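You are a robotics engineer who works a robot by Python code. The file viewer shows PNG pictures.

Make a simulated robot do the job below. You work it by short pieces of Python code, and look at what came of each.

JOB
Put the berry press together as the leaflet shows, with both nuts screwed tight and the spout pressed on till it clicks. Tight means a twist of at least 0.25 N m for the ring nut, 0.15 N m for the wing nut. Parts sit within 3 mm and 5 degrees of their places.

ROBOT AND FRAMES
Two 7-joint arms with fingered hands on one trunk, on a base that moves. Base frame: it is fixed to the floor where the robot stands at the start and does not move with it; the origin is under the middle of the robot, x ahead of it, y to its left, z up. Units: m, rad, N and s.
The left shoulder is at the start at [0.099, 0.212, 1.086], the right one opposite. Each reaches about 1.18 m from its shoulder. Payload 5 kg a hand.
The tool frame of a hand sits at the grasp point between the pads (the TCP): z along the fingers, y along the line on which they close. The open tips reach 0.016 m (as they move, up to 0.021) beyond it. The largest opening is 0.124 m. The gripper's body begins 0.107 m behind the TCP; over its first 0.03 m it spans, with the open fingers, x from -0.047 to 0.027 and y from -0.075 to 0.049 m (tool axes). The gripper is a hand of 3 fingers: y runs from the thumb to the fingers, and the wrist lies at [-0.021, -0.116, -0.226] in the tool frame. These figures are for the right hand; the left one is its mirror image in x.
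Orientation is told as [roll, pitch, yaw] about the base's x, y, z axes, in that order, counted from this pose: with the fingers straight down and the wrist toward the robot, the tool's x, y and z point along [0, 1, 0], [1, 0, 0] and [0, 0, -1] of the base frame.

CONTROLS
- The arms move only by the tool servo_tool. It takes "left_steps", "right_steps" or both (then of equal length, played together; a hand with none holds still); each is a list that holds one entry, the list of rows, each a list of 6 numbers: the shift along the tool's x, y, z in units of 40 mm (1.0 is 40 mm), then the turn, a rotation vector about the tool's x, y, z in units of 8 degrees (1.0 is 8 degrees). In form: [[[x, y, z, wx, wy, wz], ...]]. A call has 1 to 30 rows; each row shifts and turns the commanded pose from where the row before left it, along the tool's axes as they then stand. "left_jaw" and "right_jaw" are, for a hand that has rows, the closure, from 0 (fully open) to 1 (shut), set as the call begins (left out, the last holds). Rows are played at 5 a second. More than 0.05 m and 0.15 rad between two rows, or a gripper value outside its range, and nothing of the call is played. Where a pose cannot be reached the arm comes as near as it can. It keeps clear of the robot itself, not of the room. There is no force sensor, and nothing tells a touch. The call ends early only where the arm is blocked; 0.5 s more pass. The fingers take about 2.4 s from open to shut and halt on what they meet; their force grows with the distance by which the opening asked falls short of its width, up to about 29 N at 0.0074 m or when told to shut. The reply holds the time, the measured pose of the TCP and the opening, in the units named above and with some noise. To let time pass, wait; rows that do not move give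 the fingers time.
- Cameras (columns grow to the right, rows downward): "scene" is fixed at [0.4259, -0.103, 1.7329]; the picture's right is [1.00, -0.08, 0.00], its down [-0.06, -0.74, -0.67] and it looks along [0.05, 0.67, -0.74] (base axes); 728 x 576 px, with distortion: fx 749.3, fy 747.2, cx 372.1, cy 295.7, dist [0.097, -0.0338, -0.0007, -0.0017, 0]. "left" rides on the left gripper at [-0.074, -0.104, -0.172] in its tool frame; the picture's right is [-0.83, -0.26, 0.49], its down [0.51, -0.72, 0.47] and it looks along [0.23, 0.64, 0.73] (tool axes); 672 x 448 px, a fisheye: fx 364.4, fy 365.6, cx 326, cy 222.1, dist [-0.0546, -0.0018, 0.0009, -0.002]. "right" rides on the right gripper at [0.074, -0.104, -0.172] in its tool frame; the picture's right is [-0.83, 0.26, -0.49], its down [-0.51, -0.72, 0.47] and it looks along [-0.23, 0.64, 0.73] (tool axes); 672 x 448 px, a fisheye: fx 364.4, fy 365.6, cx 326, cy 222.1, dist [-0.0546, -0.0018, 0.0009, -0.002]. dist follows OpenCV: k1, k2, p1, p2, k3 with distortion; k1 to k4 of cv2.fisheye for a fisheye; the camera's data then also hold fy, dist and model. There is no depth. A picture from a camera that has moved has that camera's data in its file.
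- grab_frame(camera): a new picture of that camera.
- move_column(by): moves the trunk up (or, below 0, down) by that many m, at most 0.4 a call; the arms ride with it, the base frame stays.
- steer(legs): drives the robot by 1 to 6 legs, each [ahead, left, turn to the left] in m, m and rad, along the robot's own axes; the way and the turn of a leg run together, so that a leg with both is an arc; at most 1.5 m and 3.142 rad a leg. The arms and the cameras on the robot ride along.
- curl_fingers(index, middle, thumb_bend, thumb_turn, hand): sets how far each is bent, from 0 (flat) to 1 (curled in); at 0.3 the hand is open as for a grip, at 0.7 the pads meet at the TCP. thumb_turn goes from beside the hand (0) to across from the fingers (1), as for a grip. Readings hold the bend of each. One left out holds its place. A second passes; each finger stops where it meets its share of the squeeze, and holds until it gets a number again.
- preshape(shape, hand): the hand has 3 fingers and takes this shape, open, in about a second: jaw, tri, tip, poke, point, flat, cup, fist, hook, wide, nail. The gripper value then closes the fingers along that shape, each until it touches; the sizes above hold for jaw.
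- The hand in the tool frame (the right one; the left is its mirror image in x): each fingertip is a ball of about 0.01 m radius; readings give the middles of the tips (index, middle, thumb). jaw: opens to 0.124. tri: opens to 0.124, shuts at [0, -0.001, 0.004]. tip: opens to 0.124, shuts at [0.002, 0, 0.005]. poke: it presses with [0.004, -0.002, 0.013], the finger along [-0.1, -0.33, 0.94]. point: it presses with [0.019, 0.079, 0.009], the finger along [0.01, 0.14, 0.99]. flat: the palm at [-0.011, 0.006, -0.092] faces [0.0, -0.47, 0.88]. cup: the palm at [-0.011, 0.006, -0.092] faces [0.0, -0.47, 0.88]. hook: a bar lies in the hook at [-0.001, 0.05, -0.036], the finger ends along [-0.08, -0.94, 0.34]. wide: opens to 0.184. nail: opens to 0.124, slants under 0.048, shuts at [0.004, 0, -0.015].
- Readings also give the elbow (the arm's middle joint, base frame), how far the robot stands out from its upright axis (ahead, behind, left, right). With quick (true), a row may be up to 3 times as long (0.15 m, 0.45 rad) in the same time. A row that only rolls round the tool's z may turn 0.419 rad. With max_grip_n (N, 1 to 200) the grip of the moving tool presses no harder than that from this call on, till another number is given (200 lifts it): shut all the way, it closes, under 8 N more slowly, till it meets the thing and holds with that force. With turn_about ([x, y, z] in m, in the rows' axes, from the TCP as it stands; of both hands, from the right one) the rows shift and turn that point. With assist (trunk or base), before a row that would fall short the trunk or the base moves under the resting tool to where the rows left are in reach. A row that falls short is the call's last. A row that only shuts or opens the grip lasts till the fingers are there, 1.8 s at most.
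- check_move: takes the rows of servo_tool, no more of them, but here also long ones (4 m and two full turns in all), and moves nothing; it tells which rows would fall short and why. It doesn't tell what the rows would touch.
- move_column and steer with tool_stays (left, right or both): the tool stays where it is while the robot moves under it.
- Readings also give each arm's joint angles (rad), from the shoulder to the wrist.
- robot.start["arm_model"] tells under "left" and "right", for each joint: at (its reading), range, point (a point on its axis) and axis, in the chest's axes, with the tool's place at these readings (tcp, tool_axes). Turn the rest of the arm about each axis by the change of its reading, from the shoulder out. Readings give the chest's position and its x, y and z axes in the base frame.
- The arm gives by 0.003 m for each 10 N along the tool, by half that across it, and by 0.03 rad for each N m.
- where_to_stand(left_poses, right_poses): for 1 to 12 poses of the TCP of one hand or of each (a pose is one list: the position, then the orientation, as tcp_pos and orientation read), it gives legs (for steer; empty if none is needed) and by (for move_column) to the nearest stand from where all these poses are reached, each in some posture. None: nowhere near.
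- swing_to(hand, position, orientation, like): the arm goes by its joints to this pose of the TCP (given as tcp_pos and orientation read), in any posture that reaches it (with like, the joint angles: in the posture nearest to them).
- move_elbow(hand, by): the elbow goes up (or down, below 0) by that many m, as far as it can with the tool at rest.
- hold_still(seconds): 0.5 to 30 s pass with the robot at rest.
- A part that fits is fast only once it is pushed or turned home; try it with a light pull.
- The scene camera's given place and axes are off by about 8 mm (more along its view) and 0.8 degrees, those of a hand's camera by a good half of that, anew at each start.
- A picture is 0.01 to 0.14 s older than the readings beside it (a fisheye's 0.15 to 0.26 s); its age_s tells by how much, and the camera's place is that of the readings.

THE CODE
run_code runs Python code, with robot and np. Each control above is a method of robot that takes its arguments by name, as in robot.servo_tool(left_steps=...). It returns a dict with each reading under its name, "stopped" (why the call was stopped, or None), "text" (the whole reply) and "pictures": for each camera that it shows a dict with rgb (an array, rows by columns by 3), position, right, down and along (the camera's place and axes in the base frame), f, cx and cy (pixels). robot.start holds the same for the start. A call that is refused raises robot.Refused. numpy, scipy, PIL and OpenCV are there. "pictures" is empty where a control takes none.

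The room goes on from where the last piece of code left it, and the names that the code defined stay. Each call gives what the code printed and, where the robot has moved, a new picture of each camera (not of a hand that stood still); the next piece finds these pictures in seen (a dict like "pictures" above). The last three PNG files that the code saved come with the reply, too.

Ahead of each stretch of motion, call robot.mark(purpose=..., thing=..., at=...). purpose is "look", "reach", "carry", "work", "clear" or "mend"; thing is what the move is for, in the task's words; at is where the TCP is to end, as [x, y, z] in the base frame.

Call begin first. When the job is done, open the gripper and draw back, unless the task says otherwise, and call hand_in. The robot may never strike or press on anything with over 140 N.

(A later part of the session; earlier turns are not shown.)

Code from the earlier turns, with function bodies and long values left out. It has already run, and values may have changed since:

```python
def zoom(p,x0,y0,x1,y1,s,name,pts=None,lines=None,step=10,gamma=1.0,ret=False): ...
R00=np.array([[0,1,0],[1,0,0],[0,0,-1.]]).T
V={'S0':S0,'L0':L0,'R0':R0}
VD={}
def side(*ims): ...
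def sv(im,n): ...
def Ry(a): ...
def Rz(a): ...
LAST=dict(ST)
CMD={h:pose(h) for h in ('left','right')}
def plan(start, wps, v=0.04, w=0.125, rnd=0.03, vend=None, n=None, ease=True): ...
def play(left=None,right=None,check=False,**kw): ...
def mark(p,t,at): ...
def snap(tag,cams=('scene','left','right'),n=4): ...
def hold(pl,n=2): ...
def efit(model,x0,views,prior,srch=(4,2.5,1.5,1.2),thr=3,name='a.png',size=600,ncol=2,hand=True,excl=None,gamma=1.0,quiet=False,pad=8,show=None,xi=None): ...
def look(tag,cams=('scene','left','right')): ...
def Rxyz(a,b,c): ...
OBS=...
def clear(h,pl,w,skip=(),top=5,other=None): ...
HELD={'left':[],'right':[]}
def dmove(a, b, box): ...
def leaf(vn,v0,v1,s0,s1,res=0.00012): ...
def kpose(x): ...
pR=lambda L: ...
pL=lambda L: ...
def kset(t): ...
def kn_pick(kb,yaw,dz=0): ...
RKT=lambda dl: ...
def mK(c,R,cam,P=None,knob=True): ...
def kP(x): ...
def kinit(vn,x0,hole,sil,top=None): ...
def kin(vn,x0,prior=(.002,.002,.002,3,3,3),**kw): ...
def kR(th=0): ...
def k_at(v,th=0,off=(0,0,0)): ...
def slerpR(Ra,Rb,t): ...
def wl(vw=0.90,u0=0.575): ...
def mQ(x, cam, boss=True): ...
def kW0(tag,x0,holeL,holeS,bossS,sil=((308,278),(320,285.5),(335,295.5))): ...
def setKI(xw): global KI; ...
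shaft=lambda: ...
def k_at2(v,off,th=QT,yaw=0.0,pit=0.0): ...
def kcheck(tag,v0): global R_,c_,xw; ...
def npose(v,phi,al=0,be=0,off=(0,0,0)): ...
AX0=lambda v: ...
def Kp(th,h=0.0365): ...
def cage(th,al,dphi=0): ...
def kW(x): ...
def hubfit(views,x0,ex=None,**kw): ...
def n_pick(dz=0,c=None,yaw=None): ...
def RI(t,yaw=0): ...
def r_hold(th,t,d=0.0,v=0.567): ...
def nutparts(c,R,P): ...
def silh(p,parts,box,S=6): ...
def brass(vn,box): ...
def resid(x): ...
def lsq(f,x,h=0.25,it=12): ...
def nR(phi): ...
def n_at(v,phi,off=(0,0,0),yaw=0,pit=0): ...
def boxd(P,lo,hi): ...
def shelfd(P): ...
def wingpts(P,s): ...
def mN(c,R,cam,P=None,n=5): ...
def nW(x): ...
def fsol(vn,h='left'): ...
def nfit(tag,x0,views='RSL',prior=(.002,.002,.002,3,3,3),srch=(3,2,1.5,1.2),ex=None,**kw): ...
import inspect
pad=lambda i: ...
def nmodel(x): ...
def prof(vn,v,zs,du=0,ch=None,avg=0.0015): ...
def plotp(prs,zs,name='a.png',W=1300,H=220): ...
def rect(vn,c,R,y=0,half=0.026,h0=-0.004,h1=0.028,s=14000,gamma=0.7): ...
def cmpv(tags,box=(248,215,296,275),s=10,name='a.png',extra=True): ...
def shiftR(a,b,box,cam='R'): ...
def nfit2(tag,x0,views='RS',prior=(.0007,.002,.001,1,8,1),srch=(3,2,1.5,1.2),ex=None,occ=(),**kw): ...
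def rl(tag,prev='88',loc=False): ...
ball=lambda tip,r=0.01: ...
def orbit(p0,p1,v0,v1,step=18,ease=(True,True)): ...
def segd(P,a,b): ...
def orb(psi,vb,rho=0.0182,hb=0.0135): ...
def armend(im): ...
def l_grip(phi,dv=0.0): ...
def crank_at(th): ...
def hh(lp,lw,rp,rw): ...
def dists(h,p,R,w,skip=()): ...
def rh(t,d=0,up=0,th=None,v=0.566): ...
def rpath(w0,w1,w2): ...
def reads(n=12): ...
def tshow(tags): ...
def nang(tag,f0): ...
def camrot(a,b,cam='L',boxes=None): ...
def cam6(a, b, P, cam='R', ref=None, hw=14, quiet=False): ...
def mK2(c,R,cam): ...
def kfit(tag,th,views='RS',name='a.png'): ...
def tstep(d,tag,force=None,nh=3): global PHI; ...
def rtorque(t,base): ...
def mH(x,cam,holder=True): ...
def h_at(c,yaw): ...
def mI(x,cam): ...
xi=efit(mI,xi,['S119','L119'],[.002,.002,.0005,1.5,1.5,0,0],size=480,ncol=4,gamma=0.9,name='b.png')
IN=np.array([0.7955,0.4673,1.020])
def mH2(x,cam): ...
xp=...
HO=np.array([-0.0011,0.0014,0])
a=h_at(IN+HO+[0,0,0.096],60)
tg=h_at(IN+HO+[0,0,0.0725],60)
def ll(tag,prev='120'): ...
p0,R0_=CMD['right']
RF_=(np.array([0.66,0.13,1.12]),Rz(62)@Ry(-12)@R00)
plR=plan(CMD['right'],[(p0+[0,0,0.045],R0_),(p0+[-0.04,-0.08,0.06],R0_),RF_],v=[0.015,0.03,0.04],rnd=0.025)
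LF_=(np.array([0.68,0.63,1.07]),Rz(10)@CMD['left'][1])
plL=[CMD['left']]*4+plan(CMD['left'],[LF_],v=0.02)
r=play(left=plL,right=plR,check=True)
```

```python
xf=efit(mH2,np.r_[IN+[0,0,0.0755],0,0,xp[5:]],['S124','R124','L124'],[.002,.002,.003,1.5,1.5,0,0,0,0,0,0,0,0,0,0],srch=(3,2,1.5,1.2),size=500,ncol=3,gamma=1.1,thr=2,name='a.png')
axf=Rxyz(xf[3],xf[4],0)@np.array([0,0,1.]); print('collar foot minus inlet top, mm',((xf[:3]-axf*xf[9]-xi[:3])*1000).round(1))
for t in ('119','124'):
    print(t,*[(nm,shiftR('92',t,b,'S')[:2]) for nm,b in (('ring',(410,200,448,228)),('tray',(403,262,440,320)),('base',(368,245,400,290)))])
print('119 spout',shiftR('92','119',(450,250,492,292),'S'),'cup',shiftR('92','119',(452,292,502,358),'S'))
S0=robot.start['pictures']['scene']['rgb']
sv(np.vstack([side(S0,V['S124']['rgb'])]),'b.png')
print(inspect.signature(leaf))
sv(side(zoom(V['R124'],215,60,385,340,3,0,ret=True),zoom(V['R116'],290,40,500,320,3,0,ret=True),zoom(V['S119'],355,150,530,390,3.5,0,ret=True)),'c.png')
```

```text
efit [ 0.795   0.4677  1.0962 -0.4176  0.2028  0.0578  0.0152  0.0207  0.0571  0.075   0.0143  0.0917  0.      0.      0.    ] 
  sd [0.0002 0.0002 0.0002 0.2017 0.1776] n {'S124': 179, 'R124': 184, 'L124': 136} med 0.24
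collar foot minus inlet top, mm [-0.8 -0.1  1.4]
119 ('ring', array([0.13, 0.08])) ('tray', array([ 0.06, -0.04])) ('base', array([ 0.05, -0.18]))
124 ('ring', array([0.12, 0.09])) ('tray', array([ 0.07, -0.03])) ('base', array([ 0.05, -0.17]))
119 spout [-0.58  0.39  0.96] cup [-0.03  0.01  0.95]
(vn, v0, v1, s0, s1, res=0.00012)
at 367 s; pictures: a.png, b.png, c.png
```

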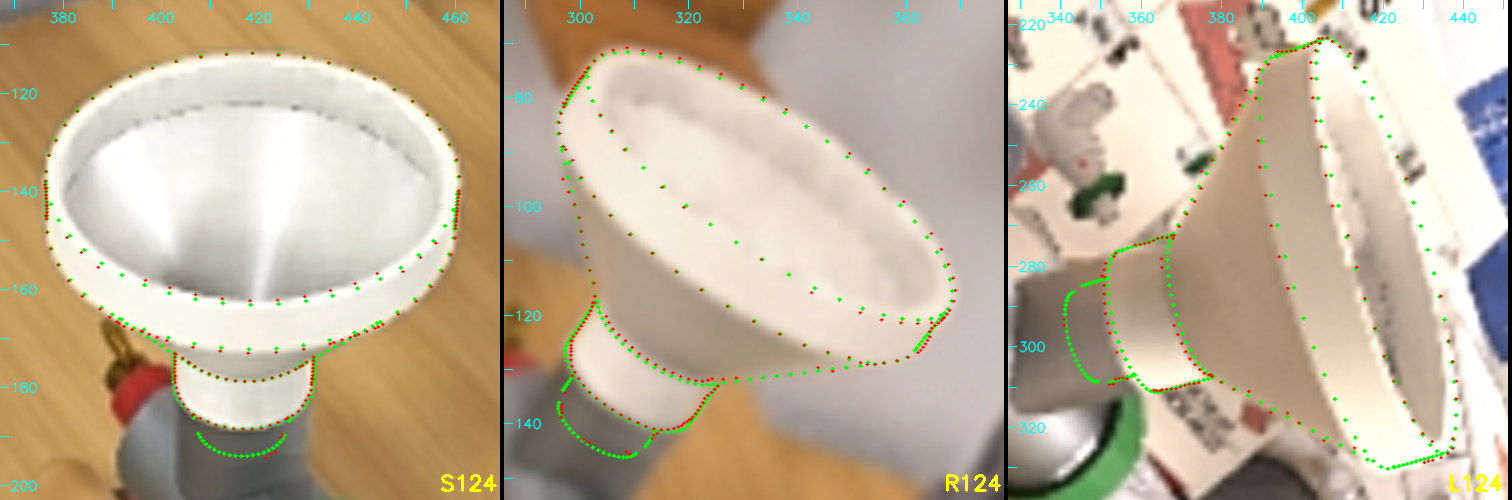

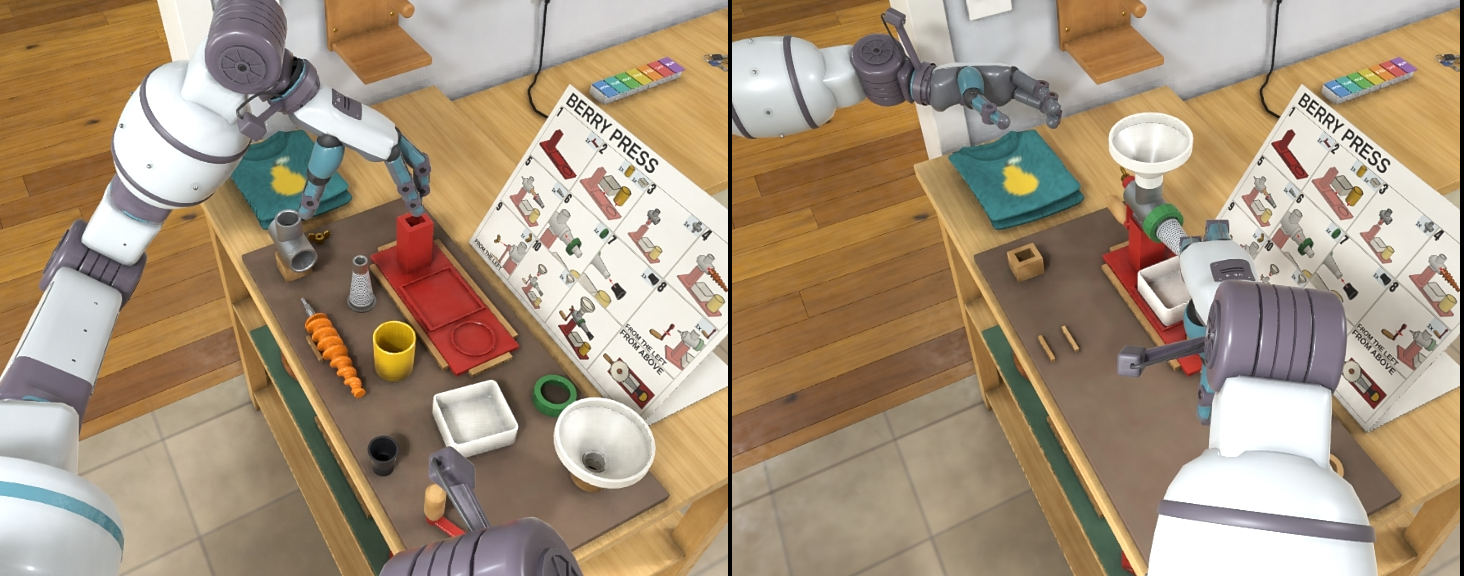

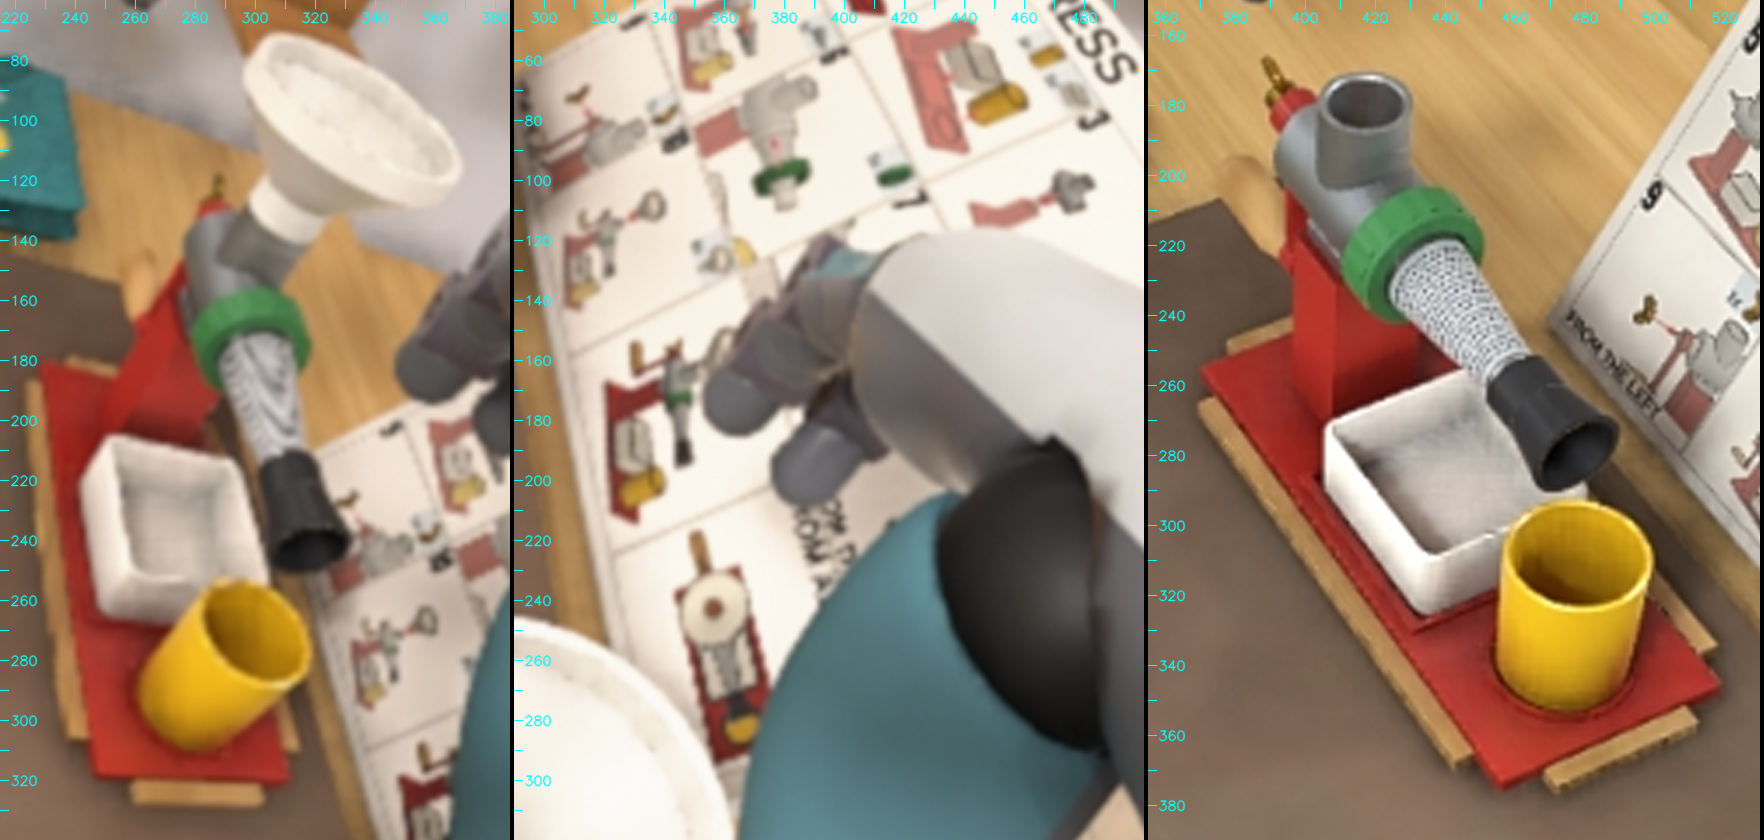

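Request:
hand_in()

```text
Handed in.
```

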